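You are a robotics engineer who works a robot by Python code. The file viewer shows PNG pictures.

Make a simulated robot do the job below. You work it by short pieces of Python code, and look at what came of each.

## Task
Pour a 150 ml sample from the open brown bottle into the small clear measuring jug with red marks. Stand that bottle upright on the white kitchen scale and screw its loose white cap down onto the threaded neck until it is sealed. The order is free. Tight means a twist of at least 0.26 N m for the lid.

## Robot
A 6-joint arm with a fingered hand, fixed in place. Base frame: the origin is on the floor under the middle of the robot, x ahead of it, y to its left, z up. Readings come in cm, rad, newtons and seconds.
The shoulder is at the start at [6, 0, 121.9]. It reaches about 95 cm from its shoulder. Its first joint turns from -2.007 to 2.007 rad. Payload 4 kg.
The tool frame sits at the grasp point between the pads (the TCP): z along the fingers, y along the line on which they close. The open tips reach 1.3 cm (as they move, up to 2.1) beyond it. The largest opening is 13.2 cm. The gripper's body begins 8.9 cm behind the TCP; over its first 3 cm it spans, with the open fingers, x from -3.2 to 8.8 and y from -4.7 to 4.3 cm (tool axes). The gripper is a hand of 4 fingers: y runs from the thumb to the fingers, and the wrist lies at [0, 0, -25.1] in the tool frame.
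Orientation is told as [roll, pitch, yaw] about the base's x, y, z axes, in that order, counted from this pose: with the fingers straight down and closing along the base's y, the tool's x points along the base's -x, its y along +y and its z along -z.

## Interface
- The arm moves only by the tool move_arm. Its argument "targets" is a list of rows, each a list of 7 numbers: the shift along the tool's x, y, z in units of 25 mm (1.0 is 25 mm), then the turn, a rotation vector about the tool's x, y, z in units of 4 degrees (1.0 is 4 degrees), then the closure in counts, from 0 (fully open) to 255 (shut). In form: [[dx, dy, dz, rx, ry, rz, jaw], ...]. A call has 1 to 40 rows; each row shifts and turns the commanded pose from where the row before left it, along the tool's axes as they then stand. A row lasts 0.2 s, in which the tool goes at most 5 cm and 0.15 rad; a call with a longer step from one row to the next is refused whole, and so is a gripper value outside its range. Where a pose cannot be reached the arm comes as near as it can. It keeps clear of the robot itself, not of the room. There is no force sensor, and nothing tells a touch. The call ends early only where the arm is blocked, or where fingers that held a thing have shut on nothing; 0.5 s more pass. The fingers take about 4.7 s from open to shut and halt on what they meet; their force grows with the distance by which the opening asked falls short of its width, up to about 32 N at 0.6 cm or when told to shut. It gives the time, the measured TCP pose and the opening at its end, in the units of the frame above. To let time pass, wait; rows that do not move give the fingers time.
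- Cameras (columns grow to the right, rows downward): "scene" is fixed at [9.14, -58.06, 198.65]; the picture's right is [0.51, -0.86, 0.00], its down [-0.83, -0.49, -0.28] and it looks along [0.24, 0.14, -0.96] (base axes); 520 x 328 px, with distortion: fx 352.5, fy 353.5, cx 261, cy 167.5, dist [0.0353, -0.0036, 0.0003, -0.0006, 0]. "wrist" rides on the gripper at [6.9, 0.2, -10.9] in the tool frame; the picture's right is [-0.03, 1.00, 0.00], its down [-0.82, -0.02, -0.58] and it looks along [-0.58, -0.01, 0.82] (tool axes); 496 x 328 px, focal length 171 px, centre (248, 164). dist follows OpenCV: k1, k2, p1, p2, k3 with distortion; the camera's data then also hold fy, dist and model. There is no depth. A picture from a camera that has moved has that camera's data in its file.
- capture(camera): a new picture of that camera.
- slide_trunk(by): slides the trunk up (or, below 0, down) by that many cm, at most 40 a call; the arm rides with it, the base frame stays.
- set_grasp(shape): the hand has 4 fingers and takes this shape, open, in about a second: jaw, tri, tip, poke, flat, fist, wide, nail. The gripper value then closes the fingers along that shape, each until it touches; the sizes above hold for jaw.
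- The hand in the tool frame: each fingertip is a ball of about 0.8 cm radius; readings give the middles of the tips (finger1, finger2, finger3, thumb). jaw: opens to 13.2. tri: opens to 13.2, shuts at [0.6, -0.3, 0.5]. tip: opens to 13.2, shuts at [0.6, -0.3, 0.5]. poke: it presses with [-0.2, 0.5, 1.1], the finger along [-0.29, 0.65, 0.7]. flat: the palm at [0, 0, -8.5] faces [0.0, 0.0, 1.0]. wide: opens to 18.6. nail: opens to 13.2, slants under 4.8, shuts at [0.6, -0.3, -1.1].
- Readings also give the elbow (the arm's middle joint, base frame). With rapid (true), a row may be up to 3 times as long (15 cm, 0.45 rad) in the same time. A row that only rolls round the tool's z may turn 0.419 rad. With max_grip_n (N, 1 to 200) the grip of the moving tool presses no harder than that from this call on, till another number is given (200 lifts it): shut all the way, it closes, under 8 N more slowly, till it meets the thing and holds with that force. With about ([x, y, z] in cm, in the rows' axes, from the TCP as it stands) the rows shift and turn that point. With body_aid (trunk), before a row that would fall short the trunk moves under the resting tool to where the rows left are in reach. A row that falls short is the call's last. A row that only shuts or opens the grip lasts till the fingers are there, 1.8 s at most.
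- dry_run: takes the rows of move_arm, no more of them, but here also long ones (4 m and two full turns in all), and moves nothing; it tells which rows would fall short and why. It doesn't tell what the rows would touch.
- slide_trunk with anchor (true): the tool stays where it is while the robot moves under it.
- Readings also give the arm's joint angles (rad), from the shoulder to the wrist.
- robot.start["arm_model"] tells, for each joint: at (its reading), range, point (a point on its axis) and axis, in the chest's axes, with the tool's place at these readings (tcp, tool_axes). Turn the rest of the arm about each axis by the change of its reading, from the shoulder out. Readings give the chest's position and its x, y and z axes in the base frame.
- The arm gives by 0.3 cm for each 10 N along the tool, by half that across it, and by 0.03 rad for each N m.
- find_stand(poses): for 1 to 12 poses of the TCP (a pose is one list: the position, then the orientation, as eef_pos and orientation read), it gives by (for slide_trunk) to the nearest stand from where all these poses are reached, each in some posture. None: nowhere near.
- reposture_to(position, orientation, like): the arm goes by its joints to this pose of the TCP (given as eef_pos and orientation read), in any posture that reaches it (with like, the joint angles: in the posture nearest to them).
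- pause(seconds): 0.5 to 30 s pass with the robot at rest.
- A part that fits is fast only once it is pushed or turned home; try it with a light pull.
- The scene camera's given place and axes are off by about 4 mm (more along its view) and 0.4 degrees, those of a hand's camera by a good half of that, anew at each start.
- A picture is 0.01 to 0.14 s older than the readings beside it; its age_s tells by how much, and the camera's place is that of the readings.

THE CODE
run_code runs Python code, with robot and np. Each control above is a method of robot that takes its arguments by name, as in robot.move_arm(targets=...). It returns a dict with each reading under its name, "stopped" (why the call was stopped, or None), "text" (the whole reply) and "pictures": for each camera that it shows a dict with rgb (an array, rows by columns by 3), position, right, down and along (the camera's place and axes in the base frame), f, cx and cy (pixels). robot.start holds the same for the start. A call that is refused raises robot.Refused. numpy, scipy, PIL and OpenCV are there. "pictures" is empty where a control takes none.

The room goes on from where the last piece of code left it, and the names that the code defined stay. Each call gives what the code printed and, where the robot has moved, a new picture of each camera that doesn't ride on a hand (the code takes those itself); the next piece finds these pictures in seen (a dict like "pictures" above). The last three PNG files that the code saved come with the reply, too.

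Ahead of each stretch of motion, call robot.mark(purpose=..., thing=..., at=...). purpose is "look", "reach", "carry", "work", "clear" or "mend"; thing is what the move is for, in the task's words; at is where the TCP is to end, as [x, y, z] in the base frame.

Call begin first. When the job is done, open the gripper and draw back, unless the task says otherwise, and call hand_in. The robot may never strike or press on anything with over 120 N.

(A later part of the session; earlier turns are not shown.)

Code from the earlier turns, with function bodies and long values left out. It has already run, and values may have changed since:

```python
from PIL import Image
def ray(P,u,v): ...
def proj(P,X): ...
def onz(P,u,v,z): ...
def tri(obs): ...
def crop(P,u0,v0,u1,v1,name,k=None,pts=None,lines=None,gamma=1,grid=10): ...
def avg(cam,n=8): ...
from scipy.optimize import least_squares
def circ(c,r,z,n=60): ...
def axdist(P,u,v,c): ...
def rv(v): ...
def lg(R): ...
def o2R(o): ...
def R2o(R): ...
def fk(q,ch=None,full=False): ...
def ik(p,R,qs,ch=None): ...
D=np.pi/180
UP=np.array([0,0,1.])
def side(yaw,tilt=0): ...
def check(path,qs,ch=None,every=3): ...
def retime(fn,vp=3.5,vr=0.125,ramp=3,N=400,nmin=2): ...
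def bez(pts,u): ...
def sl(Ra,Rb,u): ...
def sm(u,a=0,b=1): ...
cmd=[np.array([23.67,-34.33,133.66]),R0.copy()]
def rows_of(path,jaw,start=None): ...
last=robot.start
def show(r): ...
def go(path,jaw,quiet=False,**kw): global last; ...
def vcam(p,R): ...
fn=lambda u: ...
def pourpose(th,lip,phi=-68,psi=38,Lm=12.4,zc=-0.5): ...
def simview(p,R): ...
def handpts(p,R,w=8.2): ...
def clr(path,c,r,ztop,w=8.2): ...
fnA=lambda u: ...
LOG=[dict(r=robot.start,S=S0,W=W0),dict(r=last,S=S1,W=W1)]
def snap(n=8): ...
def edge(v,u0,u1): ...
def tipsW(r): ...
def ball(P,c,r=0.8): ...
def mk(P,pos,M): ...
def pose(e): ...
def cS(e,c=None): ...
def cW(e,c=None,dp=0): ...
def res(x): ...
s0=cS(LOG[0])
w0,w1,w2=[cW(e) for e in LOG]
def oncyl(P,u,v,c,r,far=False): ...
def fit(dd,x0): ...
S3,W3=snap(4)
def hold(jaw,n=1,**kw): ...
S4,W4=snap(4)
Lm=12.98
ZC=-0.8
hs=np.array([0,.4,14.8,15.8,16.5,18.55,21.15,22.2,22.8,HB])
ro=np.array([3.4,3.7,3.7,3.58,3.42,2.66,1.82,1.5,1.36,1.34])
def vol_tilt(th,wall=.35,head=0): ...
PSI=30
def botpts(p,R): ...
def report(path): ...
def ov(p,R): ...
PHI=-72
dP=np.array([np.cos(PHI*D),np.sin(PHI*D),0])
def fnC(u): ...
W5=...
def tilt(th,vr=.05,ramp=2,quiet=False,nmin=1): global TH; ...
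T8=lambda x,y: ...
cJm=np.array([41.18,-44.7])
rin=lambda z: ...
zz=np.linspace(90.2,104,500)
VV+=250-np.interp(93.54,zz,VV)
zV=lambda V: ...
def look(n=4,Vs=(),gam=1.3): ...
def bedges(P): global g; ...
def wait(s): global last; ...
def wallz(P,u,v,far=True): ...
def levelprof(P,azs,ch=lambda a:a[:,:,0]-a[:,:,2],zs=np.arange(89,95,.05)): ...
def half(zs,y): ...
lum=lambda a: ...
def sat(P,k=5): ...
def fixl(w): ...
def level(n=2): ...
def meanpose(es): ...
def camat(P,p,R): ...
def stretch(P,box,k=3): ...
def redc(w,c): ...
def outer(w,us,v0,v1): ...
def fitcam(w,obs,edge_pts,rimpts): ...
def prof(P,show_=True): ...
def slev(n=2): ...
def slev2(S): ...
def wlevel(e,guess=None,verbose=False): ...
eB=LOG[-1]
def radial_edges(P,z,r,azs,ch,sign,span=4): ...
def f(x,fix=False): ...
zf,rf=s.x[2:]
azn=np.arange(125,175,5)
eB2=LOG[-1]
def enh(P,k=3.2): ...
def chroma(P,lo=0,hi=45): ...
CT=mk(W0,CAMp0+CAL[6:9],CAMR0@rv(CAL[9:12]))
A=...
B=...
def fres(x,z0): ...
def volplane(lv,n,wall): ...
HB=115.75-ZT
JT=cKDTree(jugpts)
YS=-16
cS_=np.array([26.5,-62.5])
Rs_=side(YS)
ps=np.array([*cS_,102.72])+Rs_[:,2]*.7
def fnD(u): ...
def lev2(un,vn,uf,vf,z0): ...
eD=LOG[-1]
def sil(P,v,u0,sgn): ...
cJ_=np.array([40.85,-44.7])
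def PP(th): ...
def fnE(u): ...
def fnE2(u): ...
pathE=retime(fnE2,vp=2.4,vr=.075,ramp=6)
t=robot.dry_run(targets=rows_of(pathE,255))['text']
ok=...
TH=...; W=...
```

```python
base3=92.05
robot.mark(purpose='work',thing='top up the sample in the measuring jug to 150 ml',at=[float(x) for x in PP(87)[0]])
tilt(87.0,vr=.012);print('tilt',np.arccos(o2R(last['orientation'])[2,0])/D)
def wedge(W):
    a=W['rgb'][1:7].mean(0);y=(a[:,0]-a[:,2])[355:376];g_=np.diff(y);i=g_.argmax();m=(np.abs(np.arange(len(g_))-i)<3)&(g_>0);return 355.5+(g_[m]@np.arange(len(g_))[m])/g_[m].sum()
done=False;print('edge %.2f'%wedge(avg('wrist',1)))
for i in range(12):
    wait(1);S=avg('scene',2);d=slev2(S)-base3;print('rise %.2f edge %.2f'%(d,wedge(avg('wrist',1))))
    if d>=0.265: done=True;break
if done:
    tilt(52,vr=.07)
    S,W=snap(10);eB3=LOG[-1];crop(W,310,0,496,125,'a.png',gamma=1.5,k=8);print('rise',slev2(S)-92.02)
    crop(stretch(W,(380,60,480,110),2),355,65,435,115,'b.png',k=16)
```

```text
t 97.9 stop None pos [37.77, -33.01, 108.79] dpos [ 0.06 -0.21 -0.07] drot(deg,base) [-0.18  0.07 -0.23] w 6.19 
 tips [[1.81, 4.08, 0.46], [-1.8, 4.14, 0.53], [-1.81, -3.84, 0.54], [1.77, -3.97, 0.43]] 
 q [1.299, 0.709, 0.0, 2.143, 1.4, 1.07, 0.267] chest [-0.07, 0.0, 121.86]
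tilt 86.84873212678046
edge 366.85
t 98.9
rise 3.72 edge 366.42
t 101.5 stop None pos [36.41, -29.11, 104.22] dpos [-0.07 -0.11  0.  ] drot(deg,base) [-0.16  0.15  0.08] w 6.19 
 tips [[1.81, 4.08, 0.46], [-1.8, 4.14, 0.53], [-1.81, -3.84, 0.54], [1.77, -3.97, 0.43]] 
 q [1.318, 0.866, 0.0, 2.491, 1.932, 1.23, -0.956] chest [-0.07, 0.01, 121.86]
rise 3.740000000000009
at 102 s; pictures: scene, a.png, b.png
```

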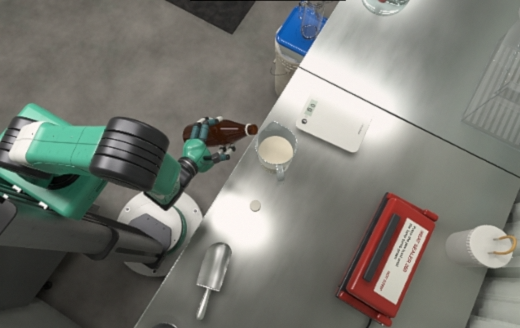

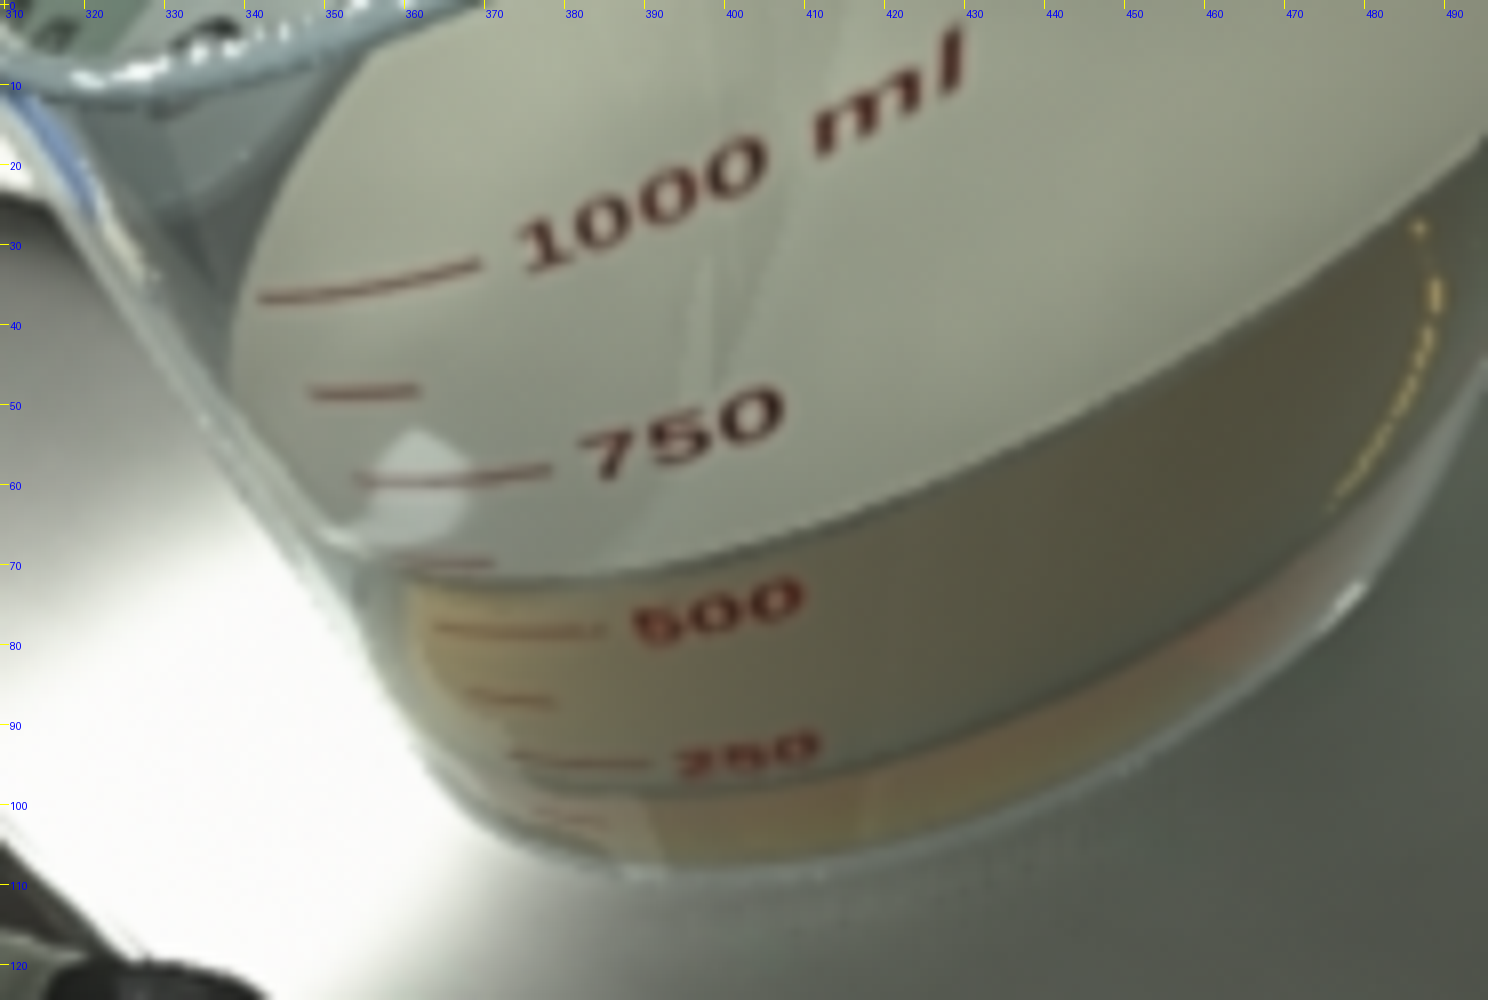

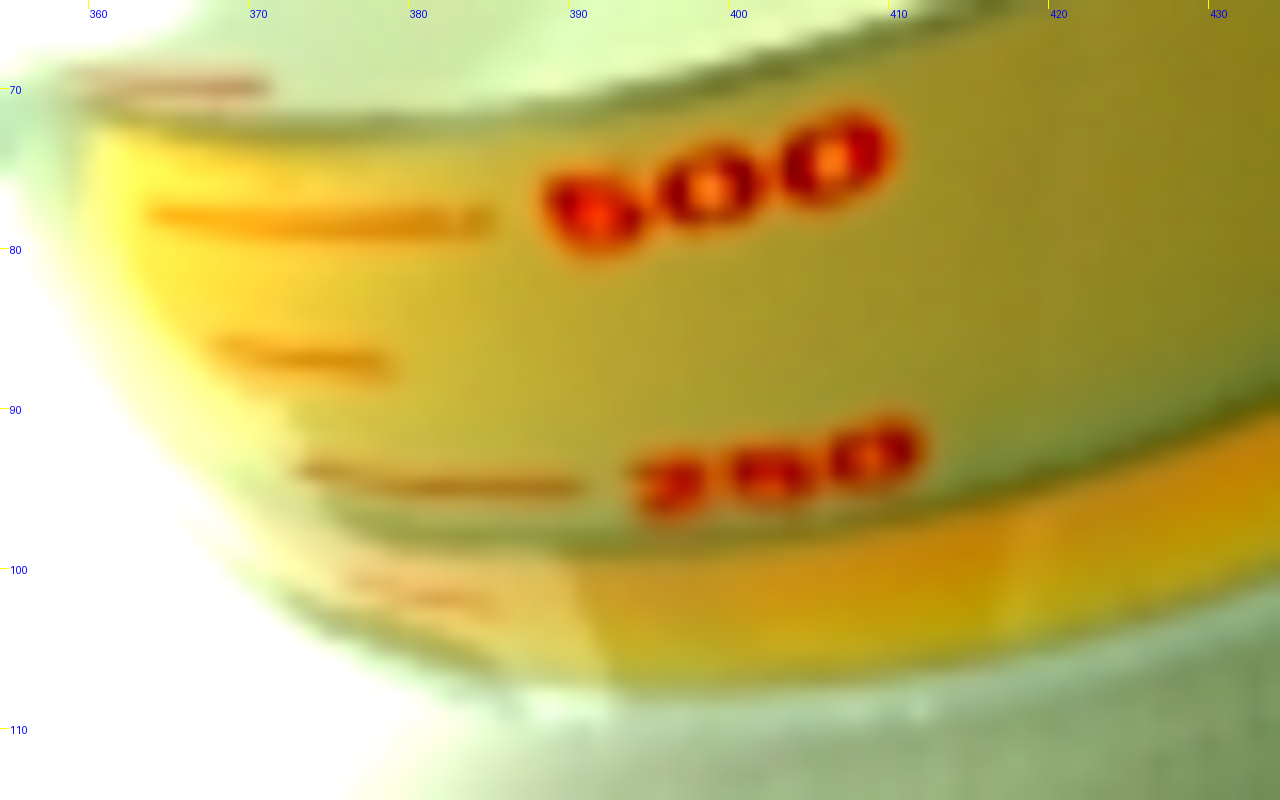

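```python
S,W=snap(10);eB4=LOG[-1]
wB=cW(eB3)
obsB={'l':T8(953,62),'1000 last0':T8(738,168),'1000 first0':T8(601,225),'750 0':T8(755,417),'500 0':(406.4,74.4),'500 5':(391.8,77.9),'250 0':(408.9,93),'250 5':(402.6,94.1)}
botB=[T8(*x) for x in[(520,843),(600,873),(720,884),(860,866),(1000,822),(1130,766),(1270,674),(1360,592),(1460,445)]]
wBf=fitcam(wB,obsB,botB,None)
def wz(P,u,v,far):
    z=92.2
    for i in range(10): z=oncyl(P,u,v,cJm,rf+(z-zf)*.066,far)[2]
    return z
for nm,ch,sg,z0 in(('amber top',lambda a:a[:,:,0]-a[:,:,1],1,92.2),('amber top lumR',lambda a:a[:,:,0],1,92.1),('amber bottom',lambda a:a[:,:,0]-a[:,:,2],-1,90.5)):
    Ez=radial_edges(wBf,z0,rf+(z0-zf)*.066,azn,ch,sg,2.5);o=[wz(wBf,u,v,False) for u,v in Ez]
    print(nm,np.round(o,2),'V %.0f'%np.interp(np.median(o),zz,VV))
L=[circ(cJm,rf+(z-zf)*.066,z,150) for z in (90.3,92.25,97)]
crop(wBf,310,0,496,125,'a.png',gamma=1.2,k=8,lines=[proj(wBf,l) for l in L])
crop(W,310,0,496,125,'b.png',gamma=1.2,k=8)
Image.fromarray(np.hstack([np.array(crop(enh(P),175,50,310,260,'t.jpg',k=5)) for P in (eB2['W'],W)])).save('c.png')
```

```text
cam shift [-0.02 -0.    0.02] [-1.5  0.2  0.2 -0.1  0.2 -0.1 -0.6 -0.3  0.4  0.  -0.6 -0.3  0.4 -0.1
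  1.2 -0.2 -0.5  0.5  0.9  0.3 -0.9 -0.4 -0.8 -0.8  0.  -0.1 -0.   0.1]
amber top [92.16 92.24 92.26 92.32 92.36 92.32 92.34 92.34 92.31 92.4 ] V 156
amber top lumR [92.19 92.27 92.25 92.27 92.26 92.28 92.3  92.31 92.29 92.32] V 152
amber bottom [90.29 90.28 90.28 90.26 90.33 90.29 90.29 90.31 90.28 90.3 ] V 4
at 102 s; pictures: a.png, b.png, c.png
```

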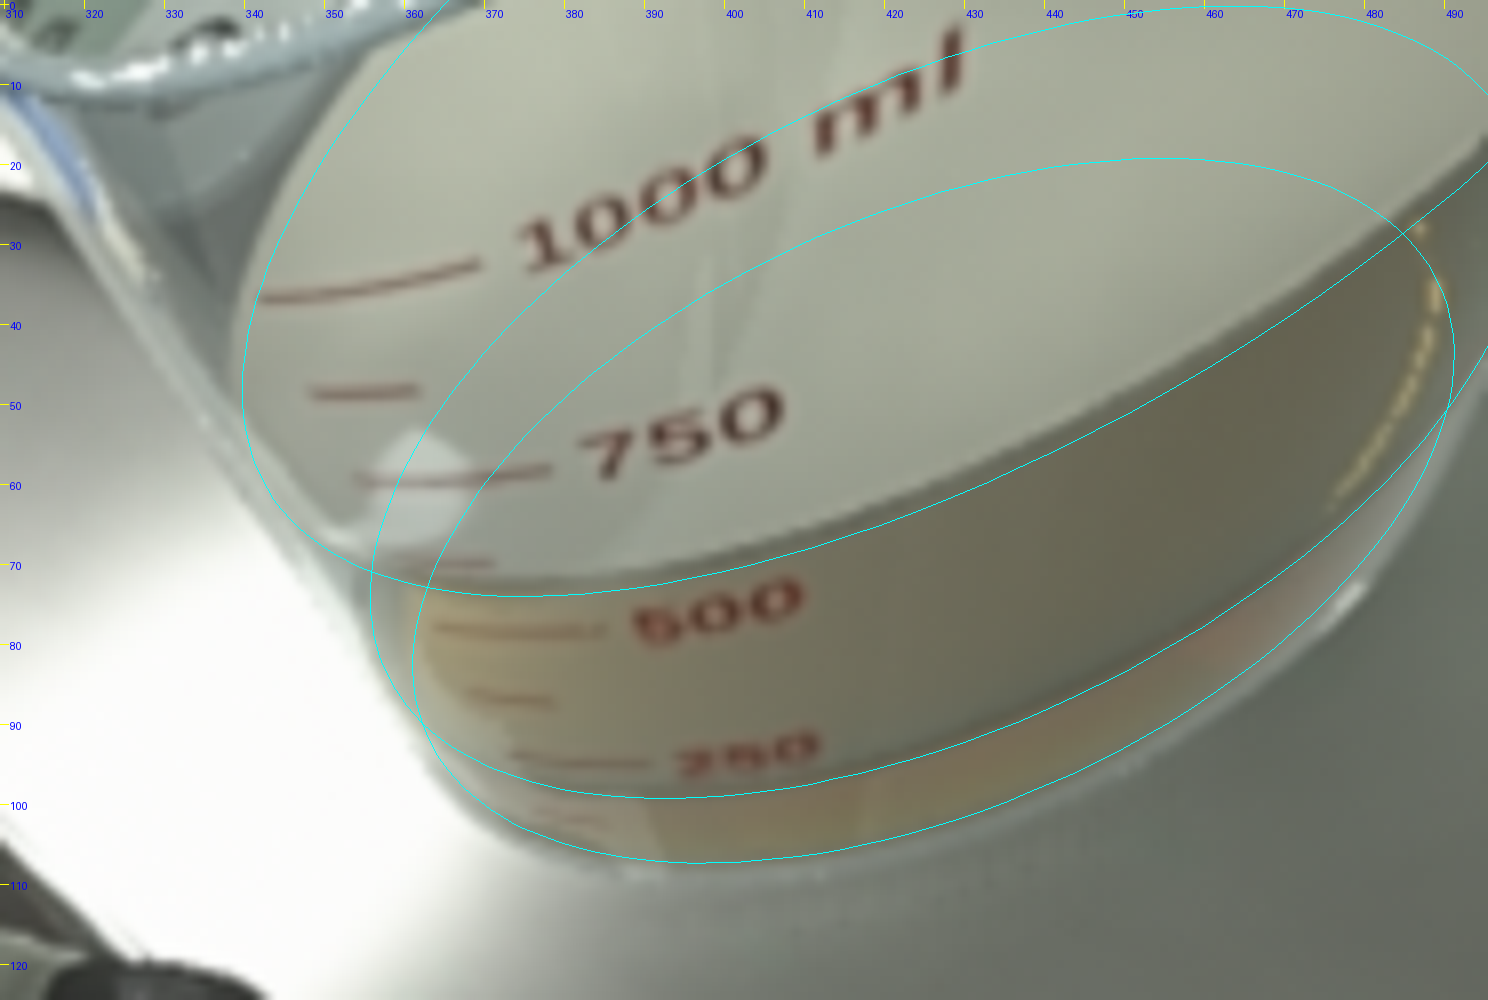

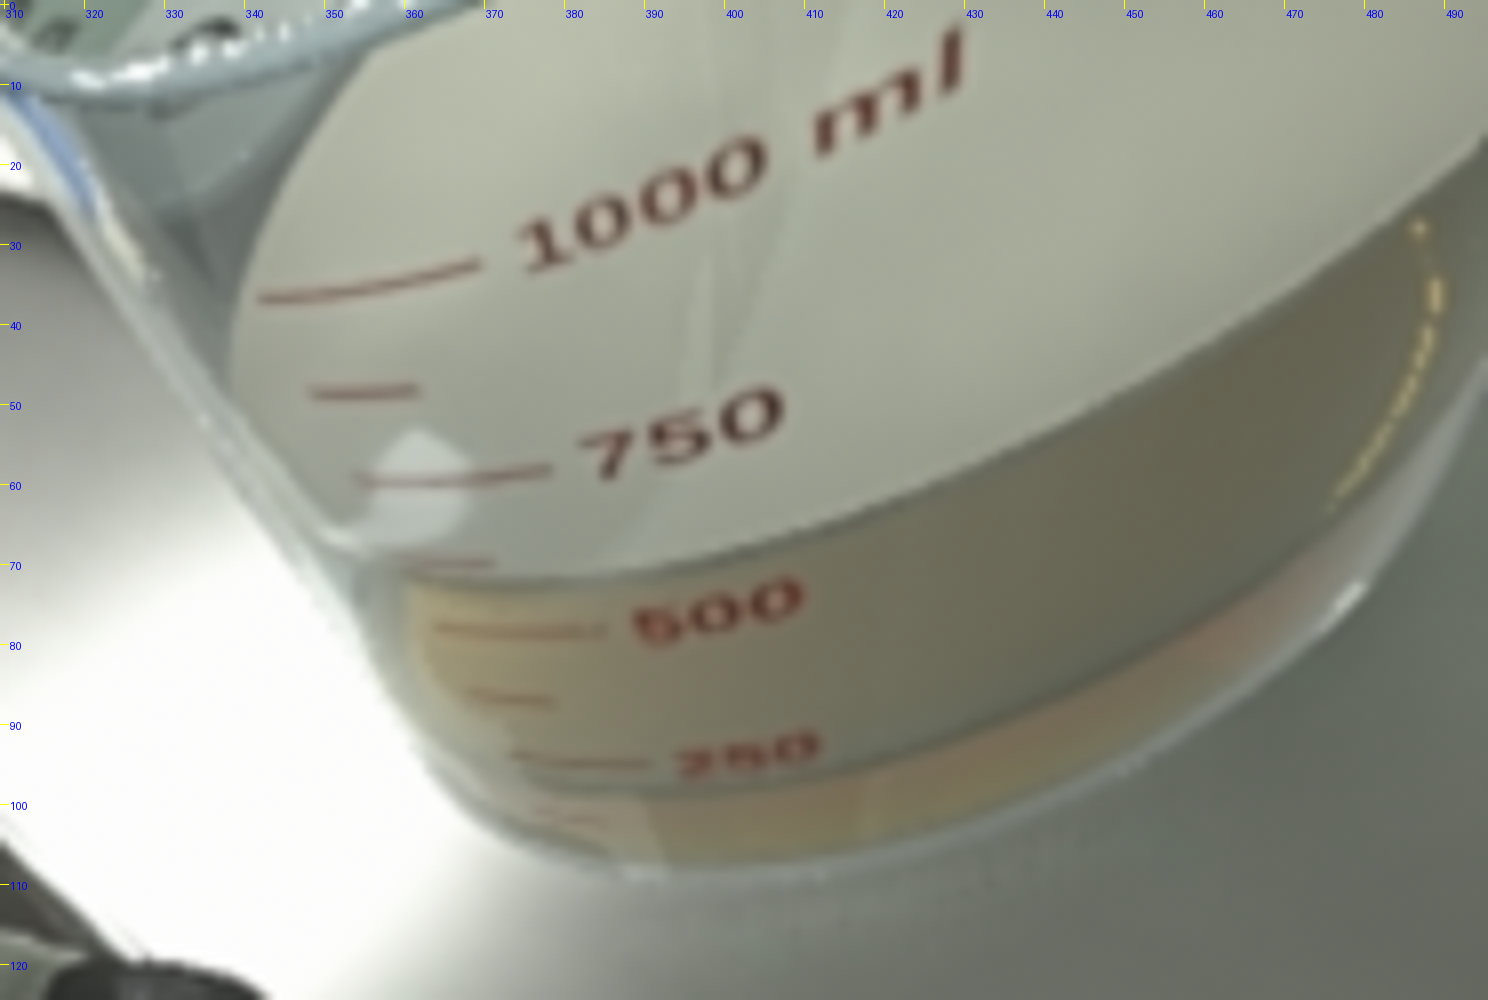

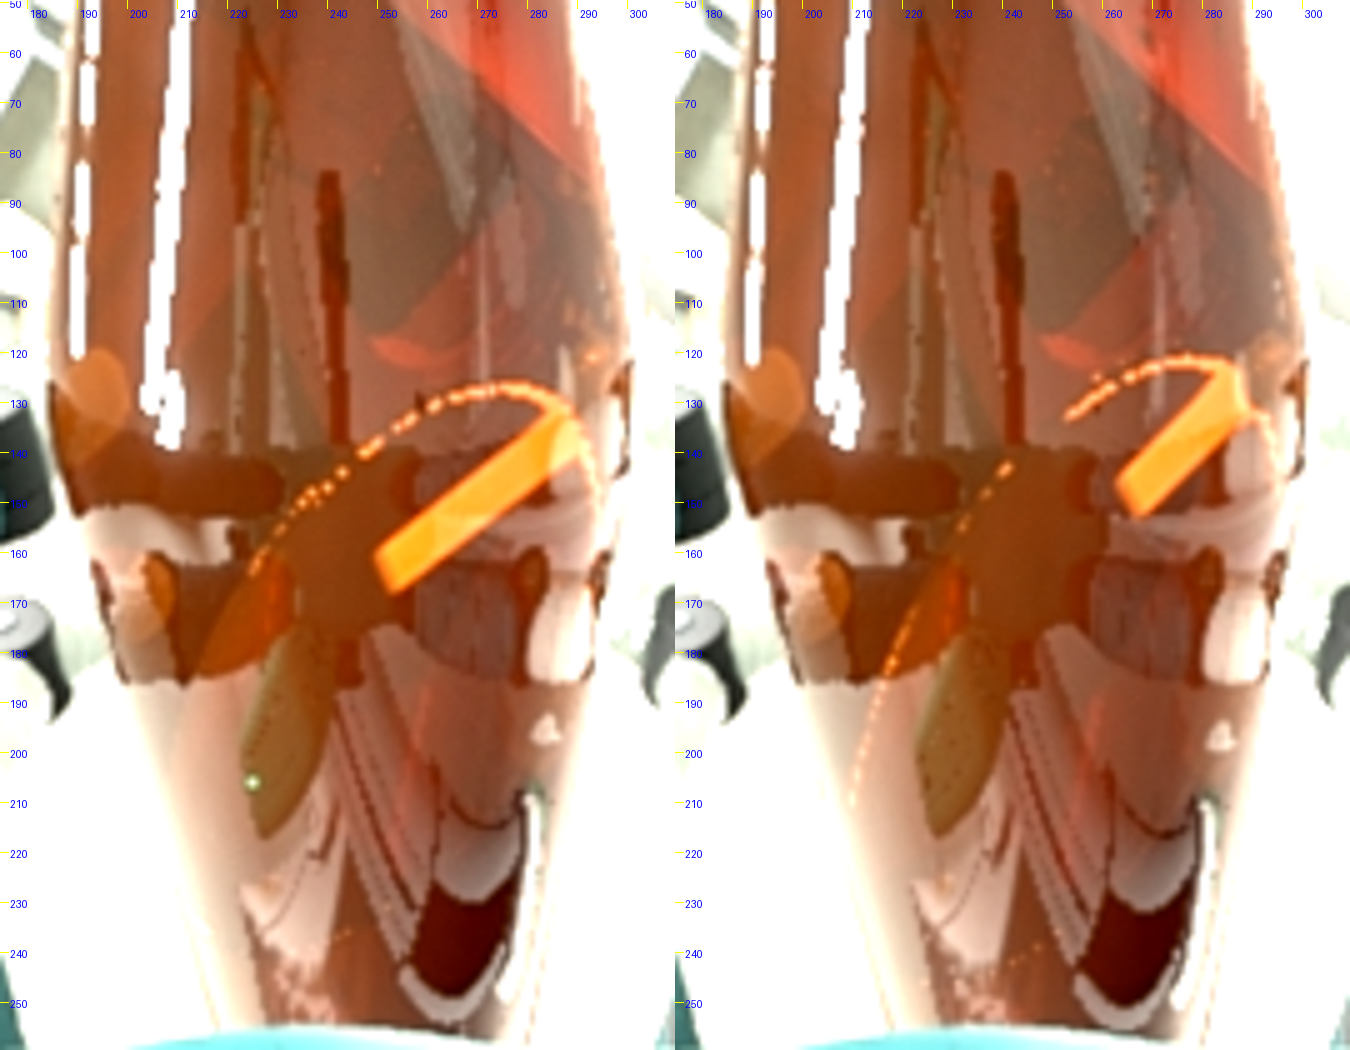

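```python
wait(3);S,W=snap(10);eB5=LOG[-1]
Image.fromarray(np.hstack([np.array(crop(x,195,105,305,255,'t.jpg',k=7)) for x in (enh(W),chroma(W,10,45))])).save('a.png')
crop(W,310,0,496,125,'b.png',gamma=1.2,k=6)
```

```text
t 104.6
at 105 s; pictures: scene, a.png, b.png
```

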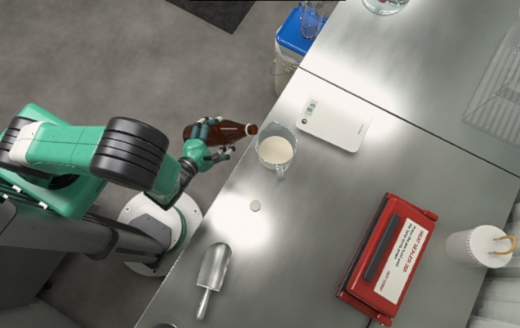

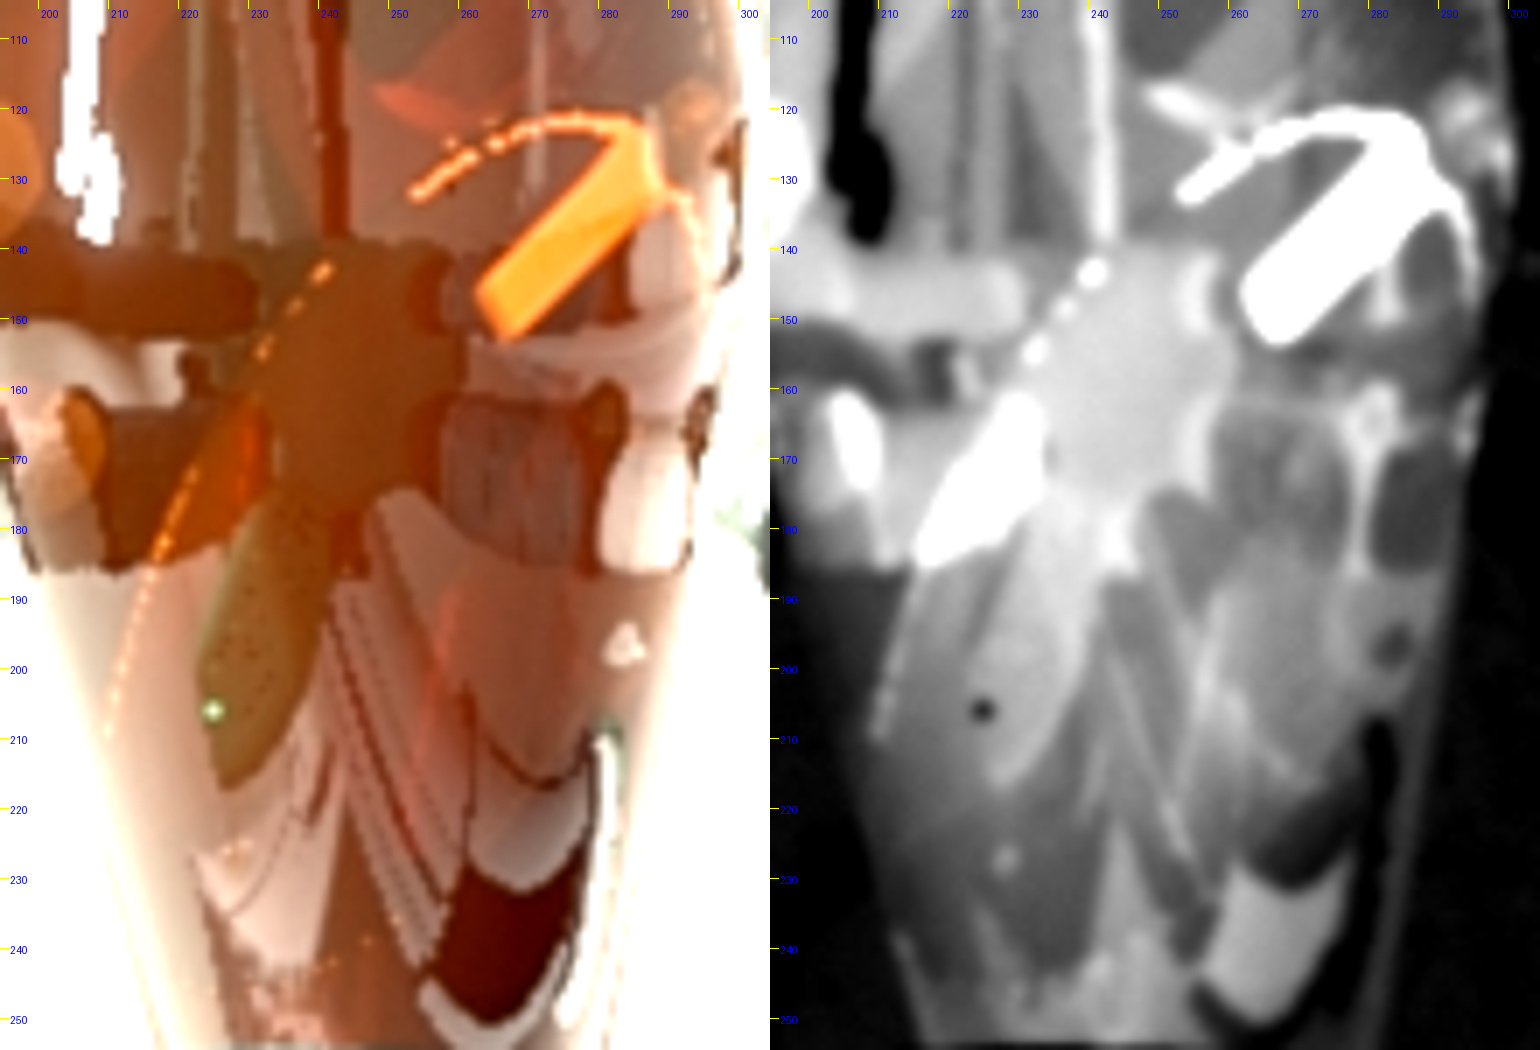

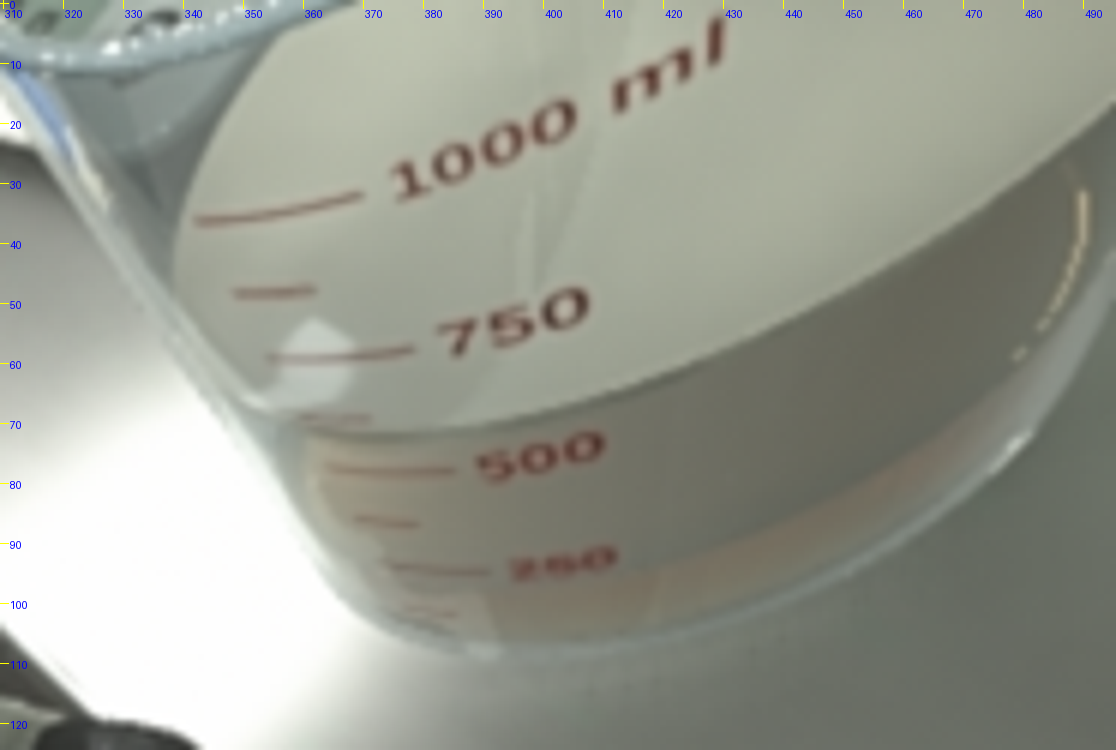

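```python
N7=[(195+x/7-.5,105+y/7-.5) for x,y in[(108,732),(115,697),(128,650),(158,545),(172,518),(192,475),(264,352),(296,305),(323,270),(418,194),(467,157),(495,143),(530,129),(570,120),(610,122),(640,135),(672,192),(690,220),(700,265),(901-770,935),(920-770,968)]]
U9=[(178+x/9-.5,148+(y-657)/9-.5) for x,y in[(292,878),(347,833),(392,806),(437,788),(464,777),(720,742),(350,1190),(390,1218),(432,1238),(470,1255),(515,1266),(540,1265),(880,1193)]]
C9=[(178+x/9-.5,112+y/9-.5) for x,y in[(250,505),(287,518),(388,545),(455,553),(658,553),(775,535),(836,518),(892,499),(935,481),(230,205),(320,150),(410,117),(560,93),(700,98),(850,125),(960,170)]]
def fitplane(P_,n0,y0,z0,wall,free=True):
    def nn(x): return rv([0,x[1],x[2]])@n0
    def f(x):
        n=nn(x);c=np.array([x[0],y0,z0]);o=[]
        for u,v in P_:
            oo,d=ray(CT,u,v);X=oo+d*((c-oo)@n)/(d@n);o.append(np.hypot(X[1]-y0,X[2]-z0)-(np.interp(X[0]-Lm+HB,hs,ro)-wall))
        return np.r_[o,x[1:]*(.2 if free else 100)]
    s=least_squares(f,[-2 if len(P_)>17 or P_ is U9 else 1.3,0,0],loss='soft_l1',f_scale=.05)
    return 'lv %.2f tilt %s sd %.3f V %.0f'%(s.x[0],(s.x[1:]/D).round(1),np.std(s.fun[:-2]),volplane(s.x[0],nn(s.x),.26))
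for wall in(.25,.33,.4):
    print('wall',wall)
    for nm,P_,e,y0 in(('upright before',C9,LOG[4],.08),('52 before',B,LOG[5],.1),('52 after1',A,eB2,.16),('upright after1',U9,eD,.16),('52 now',N7,eB5,.16)):
        print('  ',nm,fitplane(P_,pose(e)[1][2],y0,-.6,wall))
```

```text
wall 0.25
   upright before lv 1.25 tilt [0.4 0. ] sd 0.049 V 506
   52 before lv 1.30 tilt [4.3 3.5] sd 0.063 V 504
   52 after1 lv -2.21 tilt [-2.6  6.7] sd 0.112 V 377
   upright after1 lv -2.17 tilt [-1.6 -3.1] sd 0.056 V 379
   52 now lv -2.51 tilt [2.2 3.2] sd 0.069 V 366
wall 0.33
   upright before lv 1.24 tilt [ 1.5 -0.1] sd 0.041 V 505
   52 before lv 1.40 tilt [4.1 3.3] sd 0.089 V 508
   52 after1 lv -2.06 tilt [-3.9  6.2] sd 0.135 V 383
   upright after1 lv -2.20 tilt [-0.1 -2.2] sd 0.052 V 378
   52 now lv -2.28 tilt [-0.   2.3] sd 0.103 V 375
wall 0.4
   upright before lv 1.23 tilt [ 2.5 -0. ] sd 0.048 V 505
   52 before lv 1.50 tilt [3.6 3.1] sd 0.118 V 511
   52 after1 lv -1.91 tilt [-5.3  5.7] sd 0.163 V 388
   upright after1 lv -2.23 tilt [ 1.4 -1.4] sd 0.053 V 377
   52 now lv -2.09 tilt [-2.   1.7] sd 0.138 V 382
at 105 s; pictures: none, as the robot has not moved
```

```python
t0=TH;path=retime(lambda u:PP(t0+(87.1-t0)*u),vp=1.5,vr=.06,ramp=7,N=60);print(len(path))
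go(path,255);TH=87.1
th=(np.arccos(o2R(last['orientation'])[2,0])/D+np.arccos(fk(np.array(last['joint angles']))[1][2,0])/D)/2
e0=18.6+(th-86.85)*35;e1=max(e0-11,3.5);T=2*(e1**-.5-e0**-.5)/.0448;print(th,e0,T)
wait(float(np.clip(T-1.0,.5,10)))
S,W=snap(1);crop(W,170,0,496,130,'c.png',k=4)
tilt(52,vr=.07)
S,W=snap(8);eB6=LOG[-1]
Image.fromarray(np.hstack([np.array(crop(x,195,105,305,255,'t.jpg',k=7)) for x in (enh(W),chroma(W,10,45))])).save('a.png')
crop(W,310,0,496,125,'b.png',gamma=1.2,k=8)
```

```text
17
t 108.1 stop None pos [37.85, -32.83, 108.91] dpos [ 0.14 -0.03  0.04] drot(deg,base) [-0.24  0.11 -0.12] w 6.19 
 tips [[1.81, 4.08, 0.46], [-1.8, 4.14, 0.53], [-1.81, -3.84, 0.54], [1.77, -3.97, 0.43]] 
 q [1.299, 0.707, 0.0, 2.142, 1.396, 1.073, 0.274] chest [-0.07, 0.0, 121.86]
86.95281328740559 22.198465059195847 3.8652728724236516
t 111.0
t 113.9 stop None pos [36.43, -29.1, 104.18] dpos [-0.05 -0.1  -0.04] drot(deg,base) [ 0.11 -0.1   0.1 ] w 6.19 
 tips [[1.81, 4.08, 0.46], [-1.8, 4.14, 0.53], [-1.81, -3.84, 0.54], [1.77, -3.97, 0.43]] 
 q [1.319, 0.871, 0.0, 2.484, 1.923, 1.234, -0.949] chest [-0.09, 0.01, 121.86]
at 114 s; pictures: scene, c.png, a.png, b.png
```

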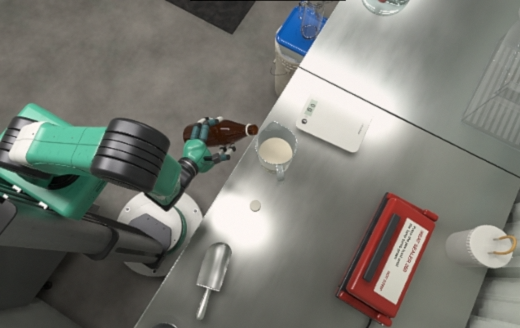

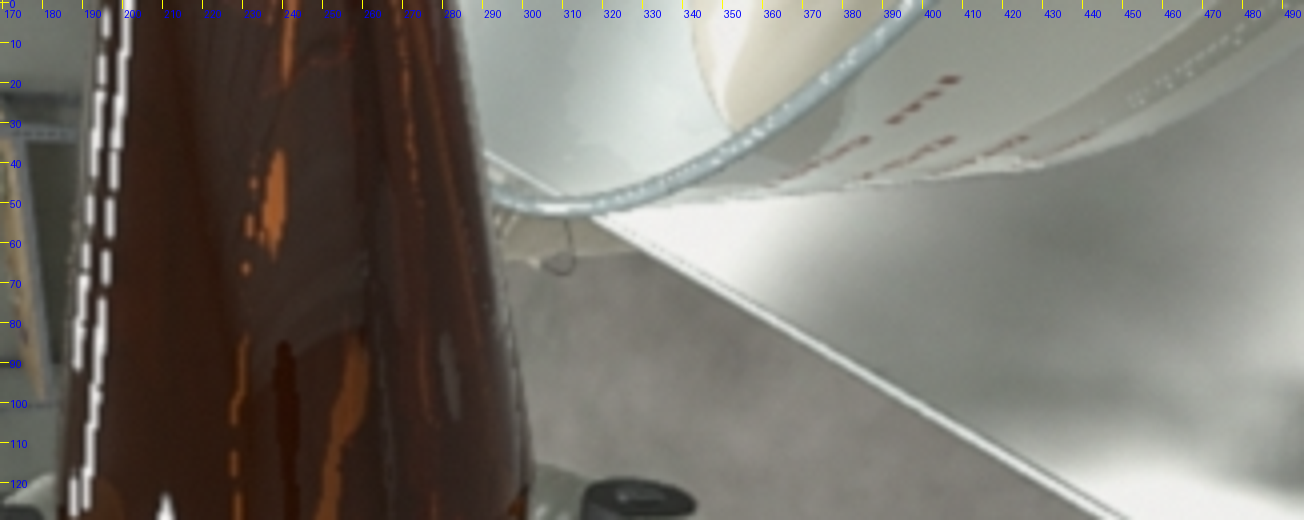

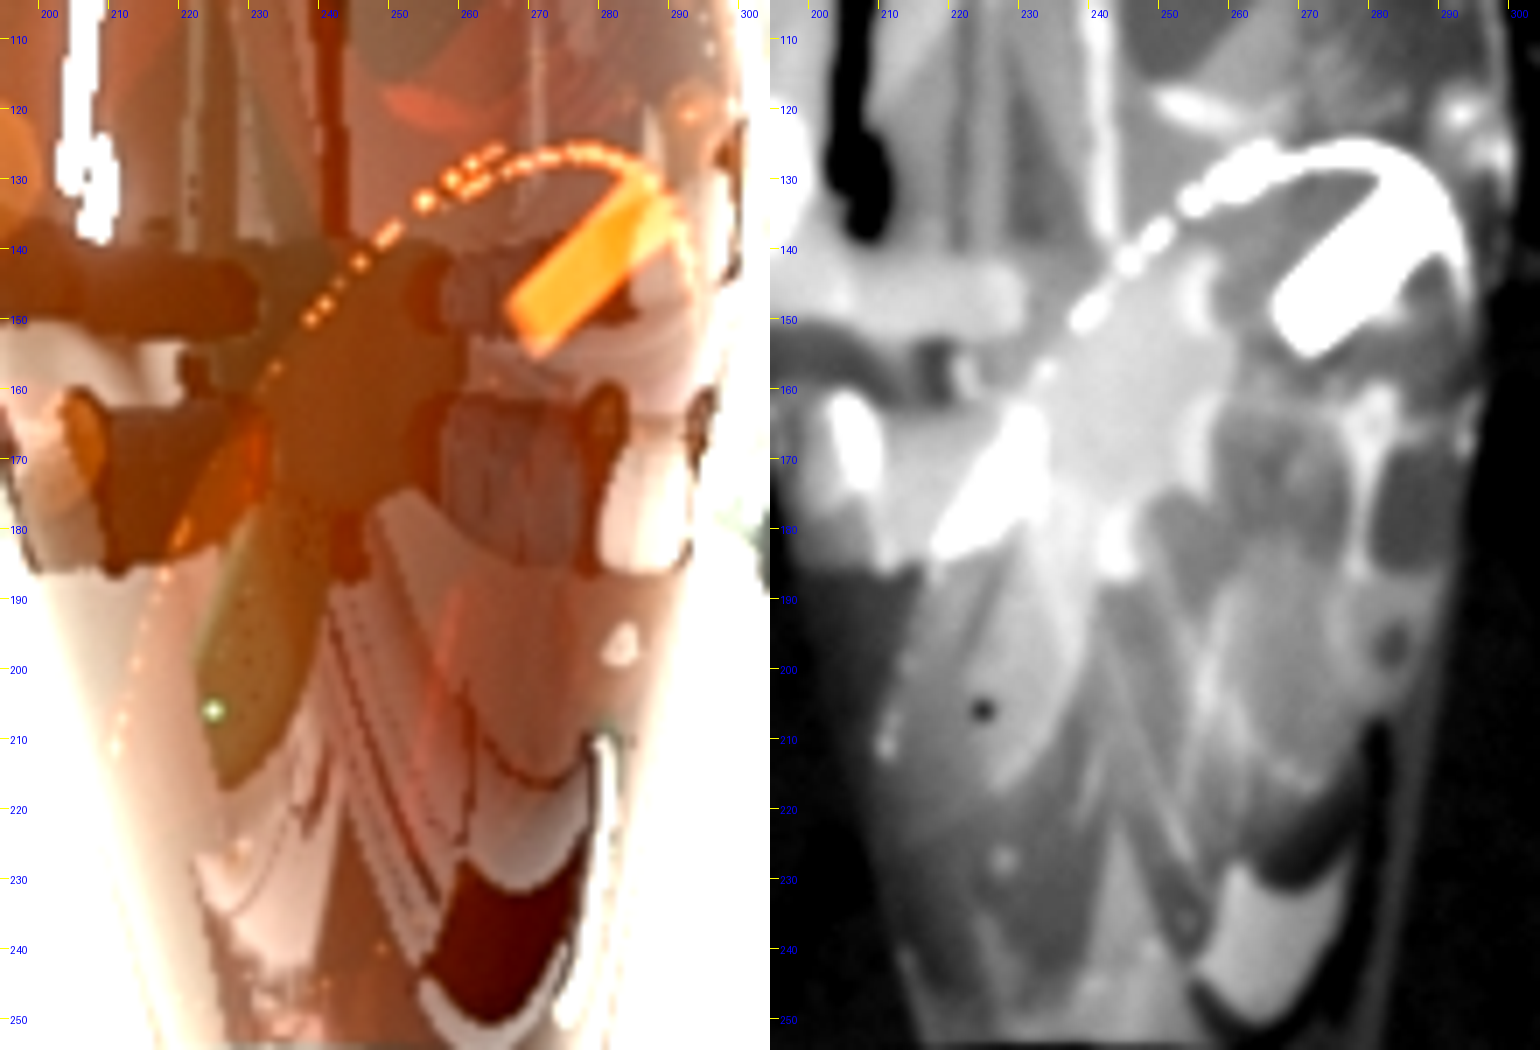

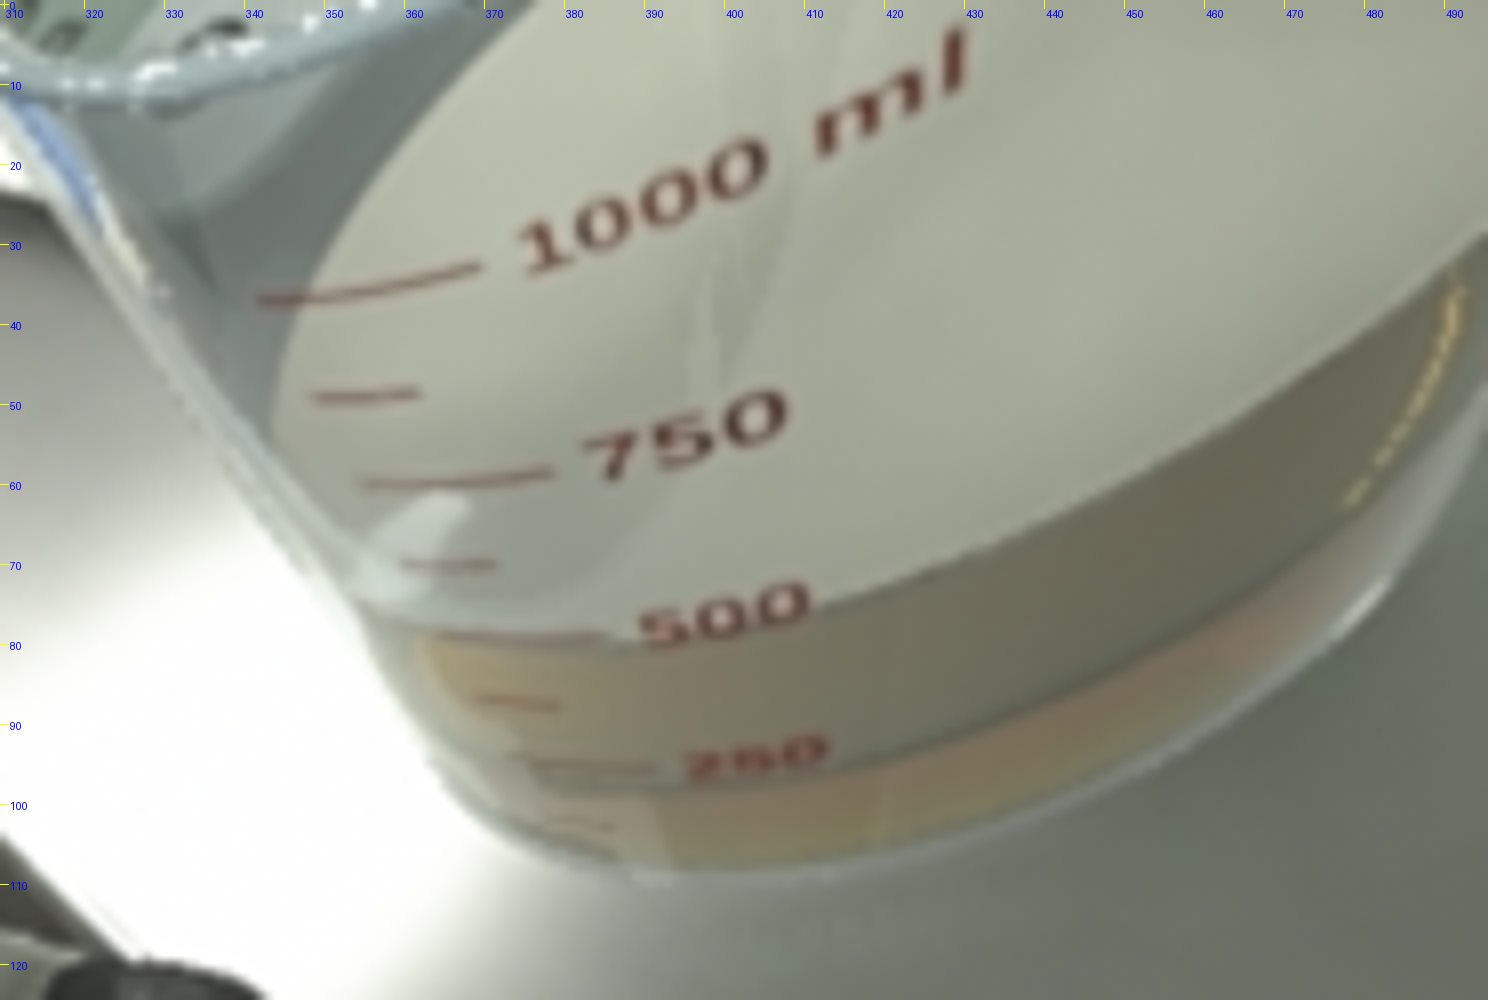

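```python
N8=[(195+x/7-.5,105+y/7-.5) for x,y in[(115,745),(122,718),(136,662),(165,572),(182,530),(276,368),(311,319),(325,304),(360,262),(388,235),(424,200),(475,188),(520,165),(548,157),(585,150),(620,162),(652,182),(677,220),(695,270),(904-770,955),(922-770,985)]]
t=fitplane(N8,pose(eB6)[1][2],.16,-.6,.25);print(t);Vn=505-float(t.split()[-1]);print('poured',Vn)
if Vn>143:
    ps=np.array([*cS_,102.85])+Rs_[:,2]*.7
    pa,Ra=cmd[0].copy(),cmd[1].copy()
    pathD=retime(fnD,vp=2.4,vr=.085,ramp=4)+[(ps+UP*.3,Rs_),(ps,Rs_)]
    robot.mark(purpose='carry',thing='brown bottle, to the table for capping',at=[float(x) for x in ps])
    go(pathD,255)
    S,W=snap(8);eD2=LOG[-1]
    crop(enh(W,3),178,148,308,230,'a.png',k=9)
```

```text
lv -2.92 tilt [2.2 2.5] sd 0.070 V 351
poured 154.0
t 119.1 stop None pos [27.13, -62.89, 102.92] dpos [-0.04 -0.2   0.07] drot(deg,base) [ 0.33 -0.01 -0.19] w 6.19 
 tips [[1.81, 4.08, 0.46], [-1.8, 4.14, 0.53], [-1.81, -3.84, 0.54], [1.77, -3.97, 0.43]] 
 q [1.625, 1.323, 0.0, 1.337, 1.775, 1.464, -1.098] chest [-0.07, -0.03, 121.86]
at 119 s; pictures: scene, a.png
```

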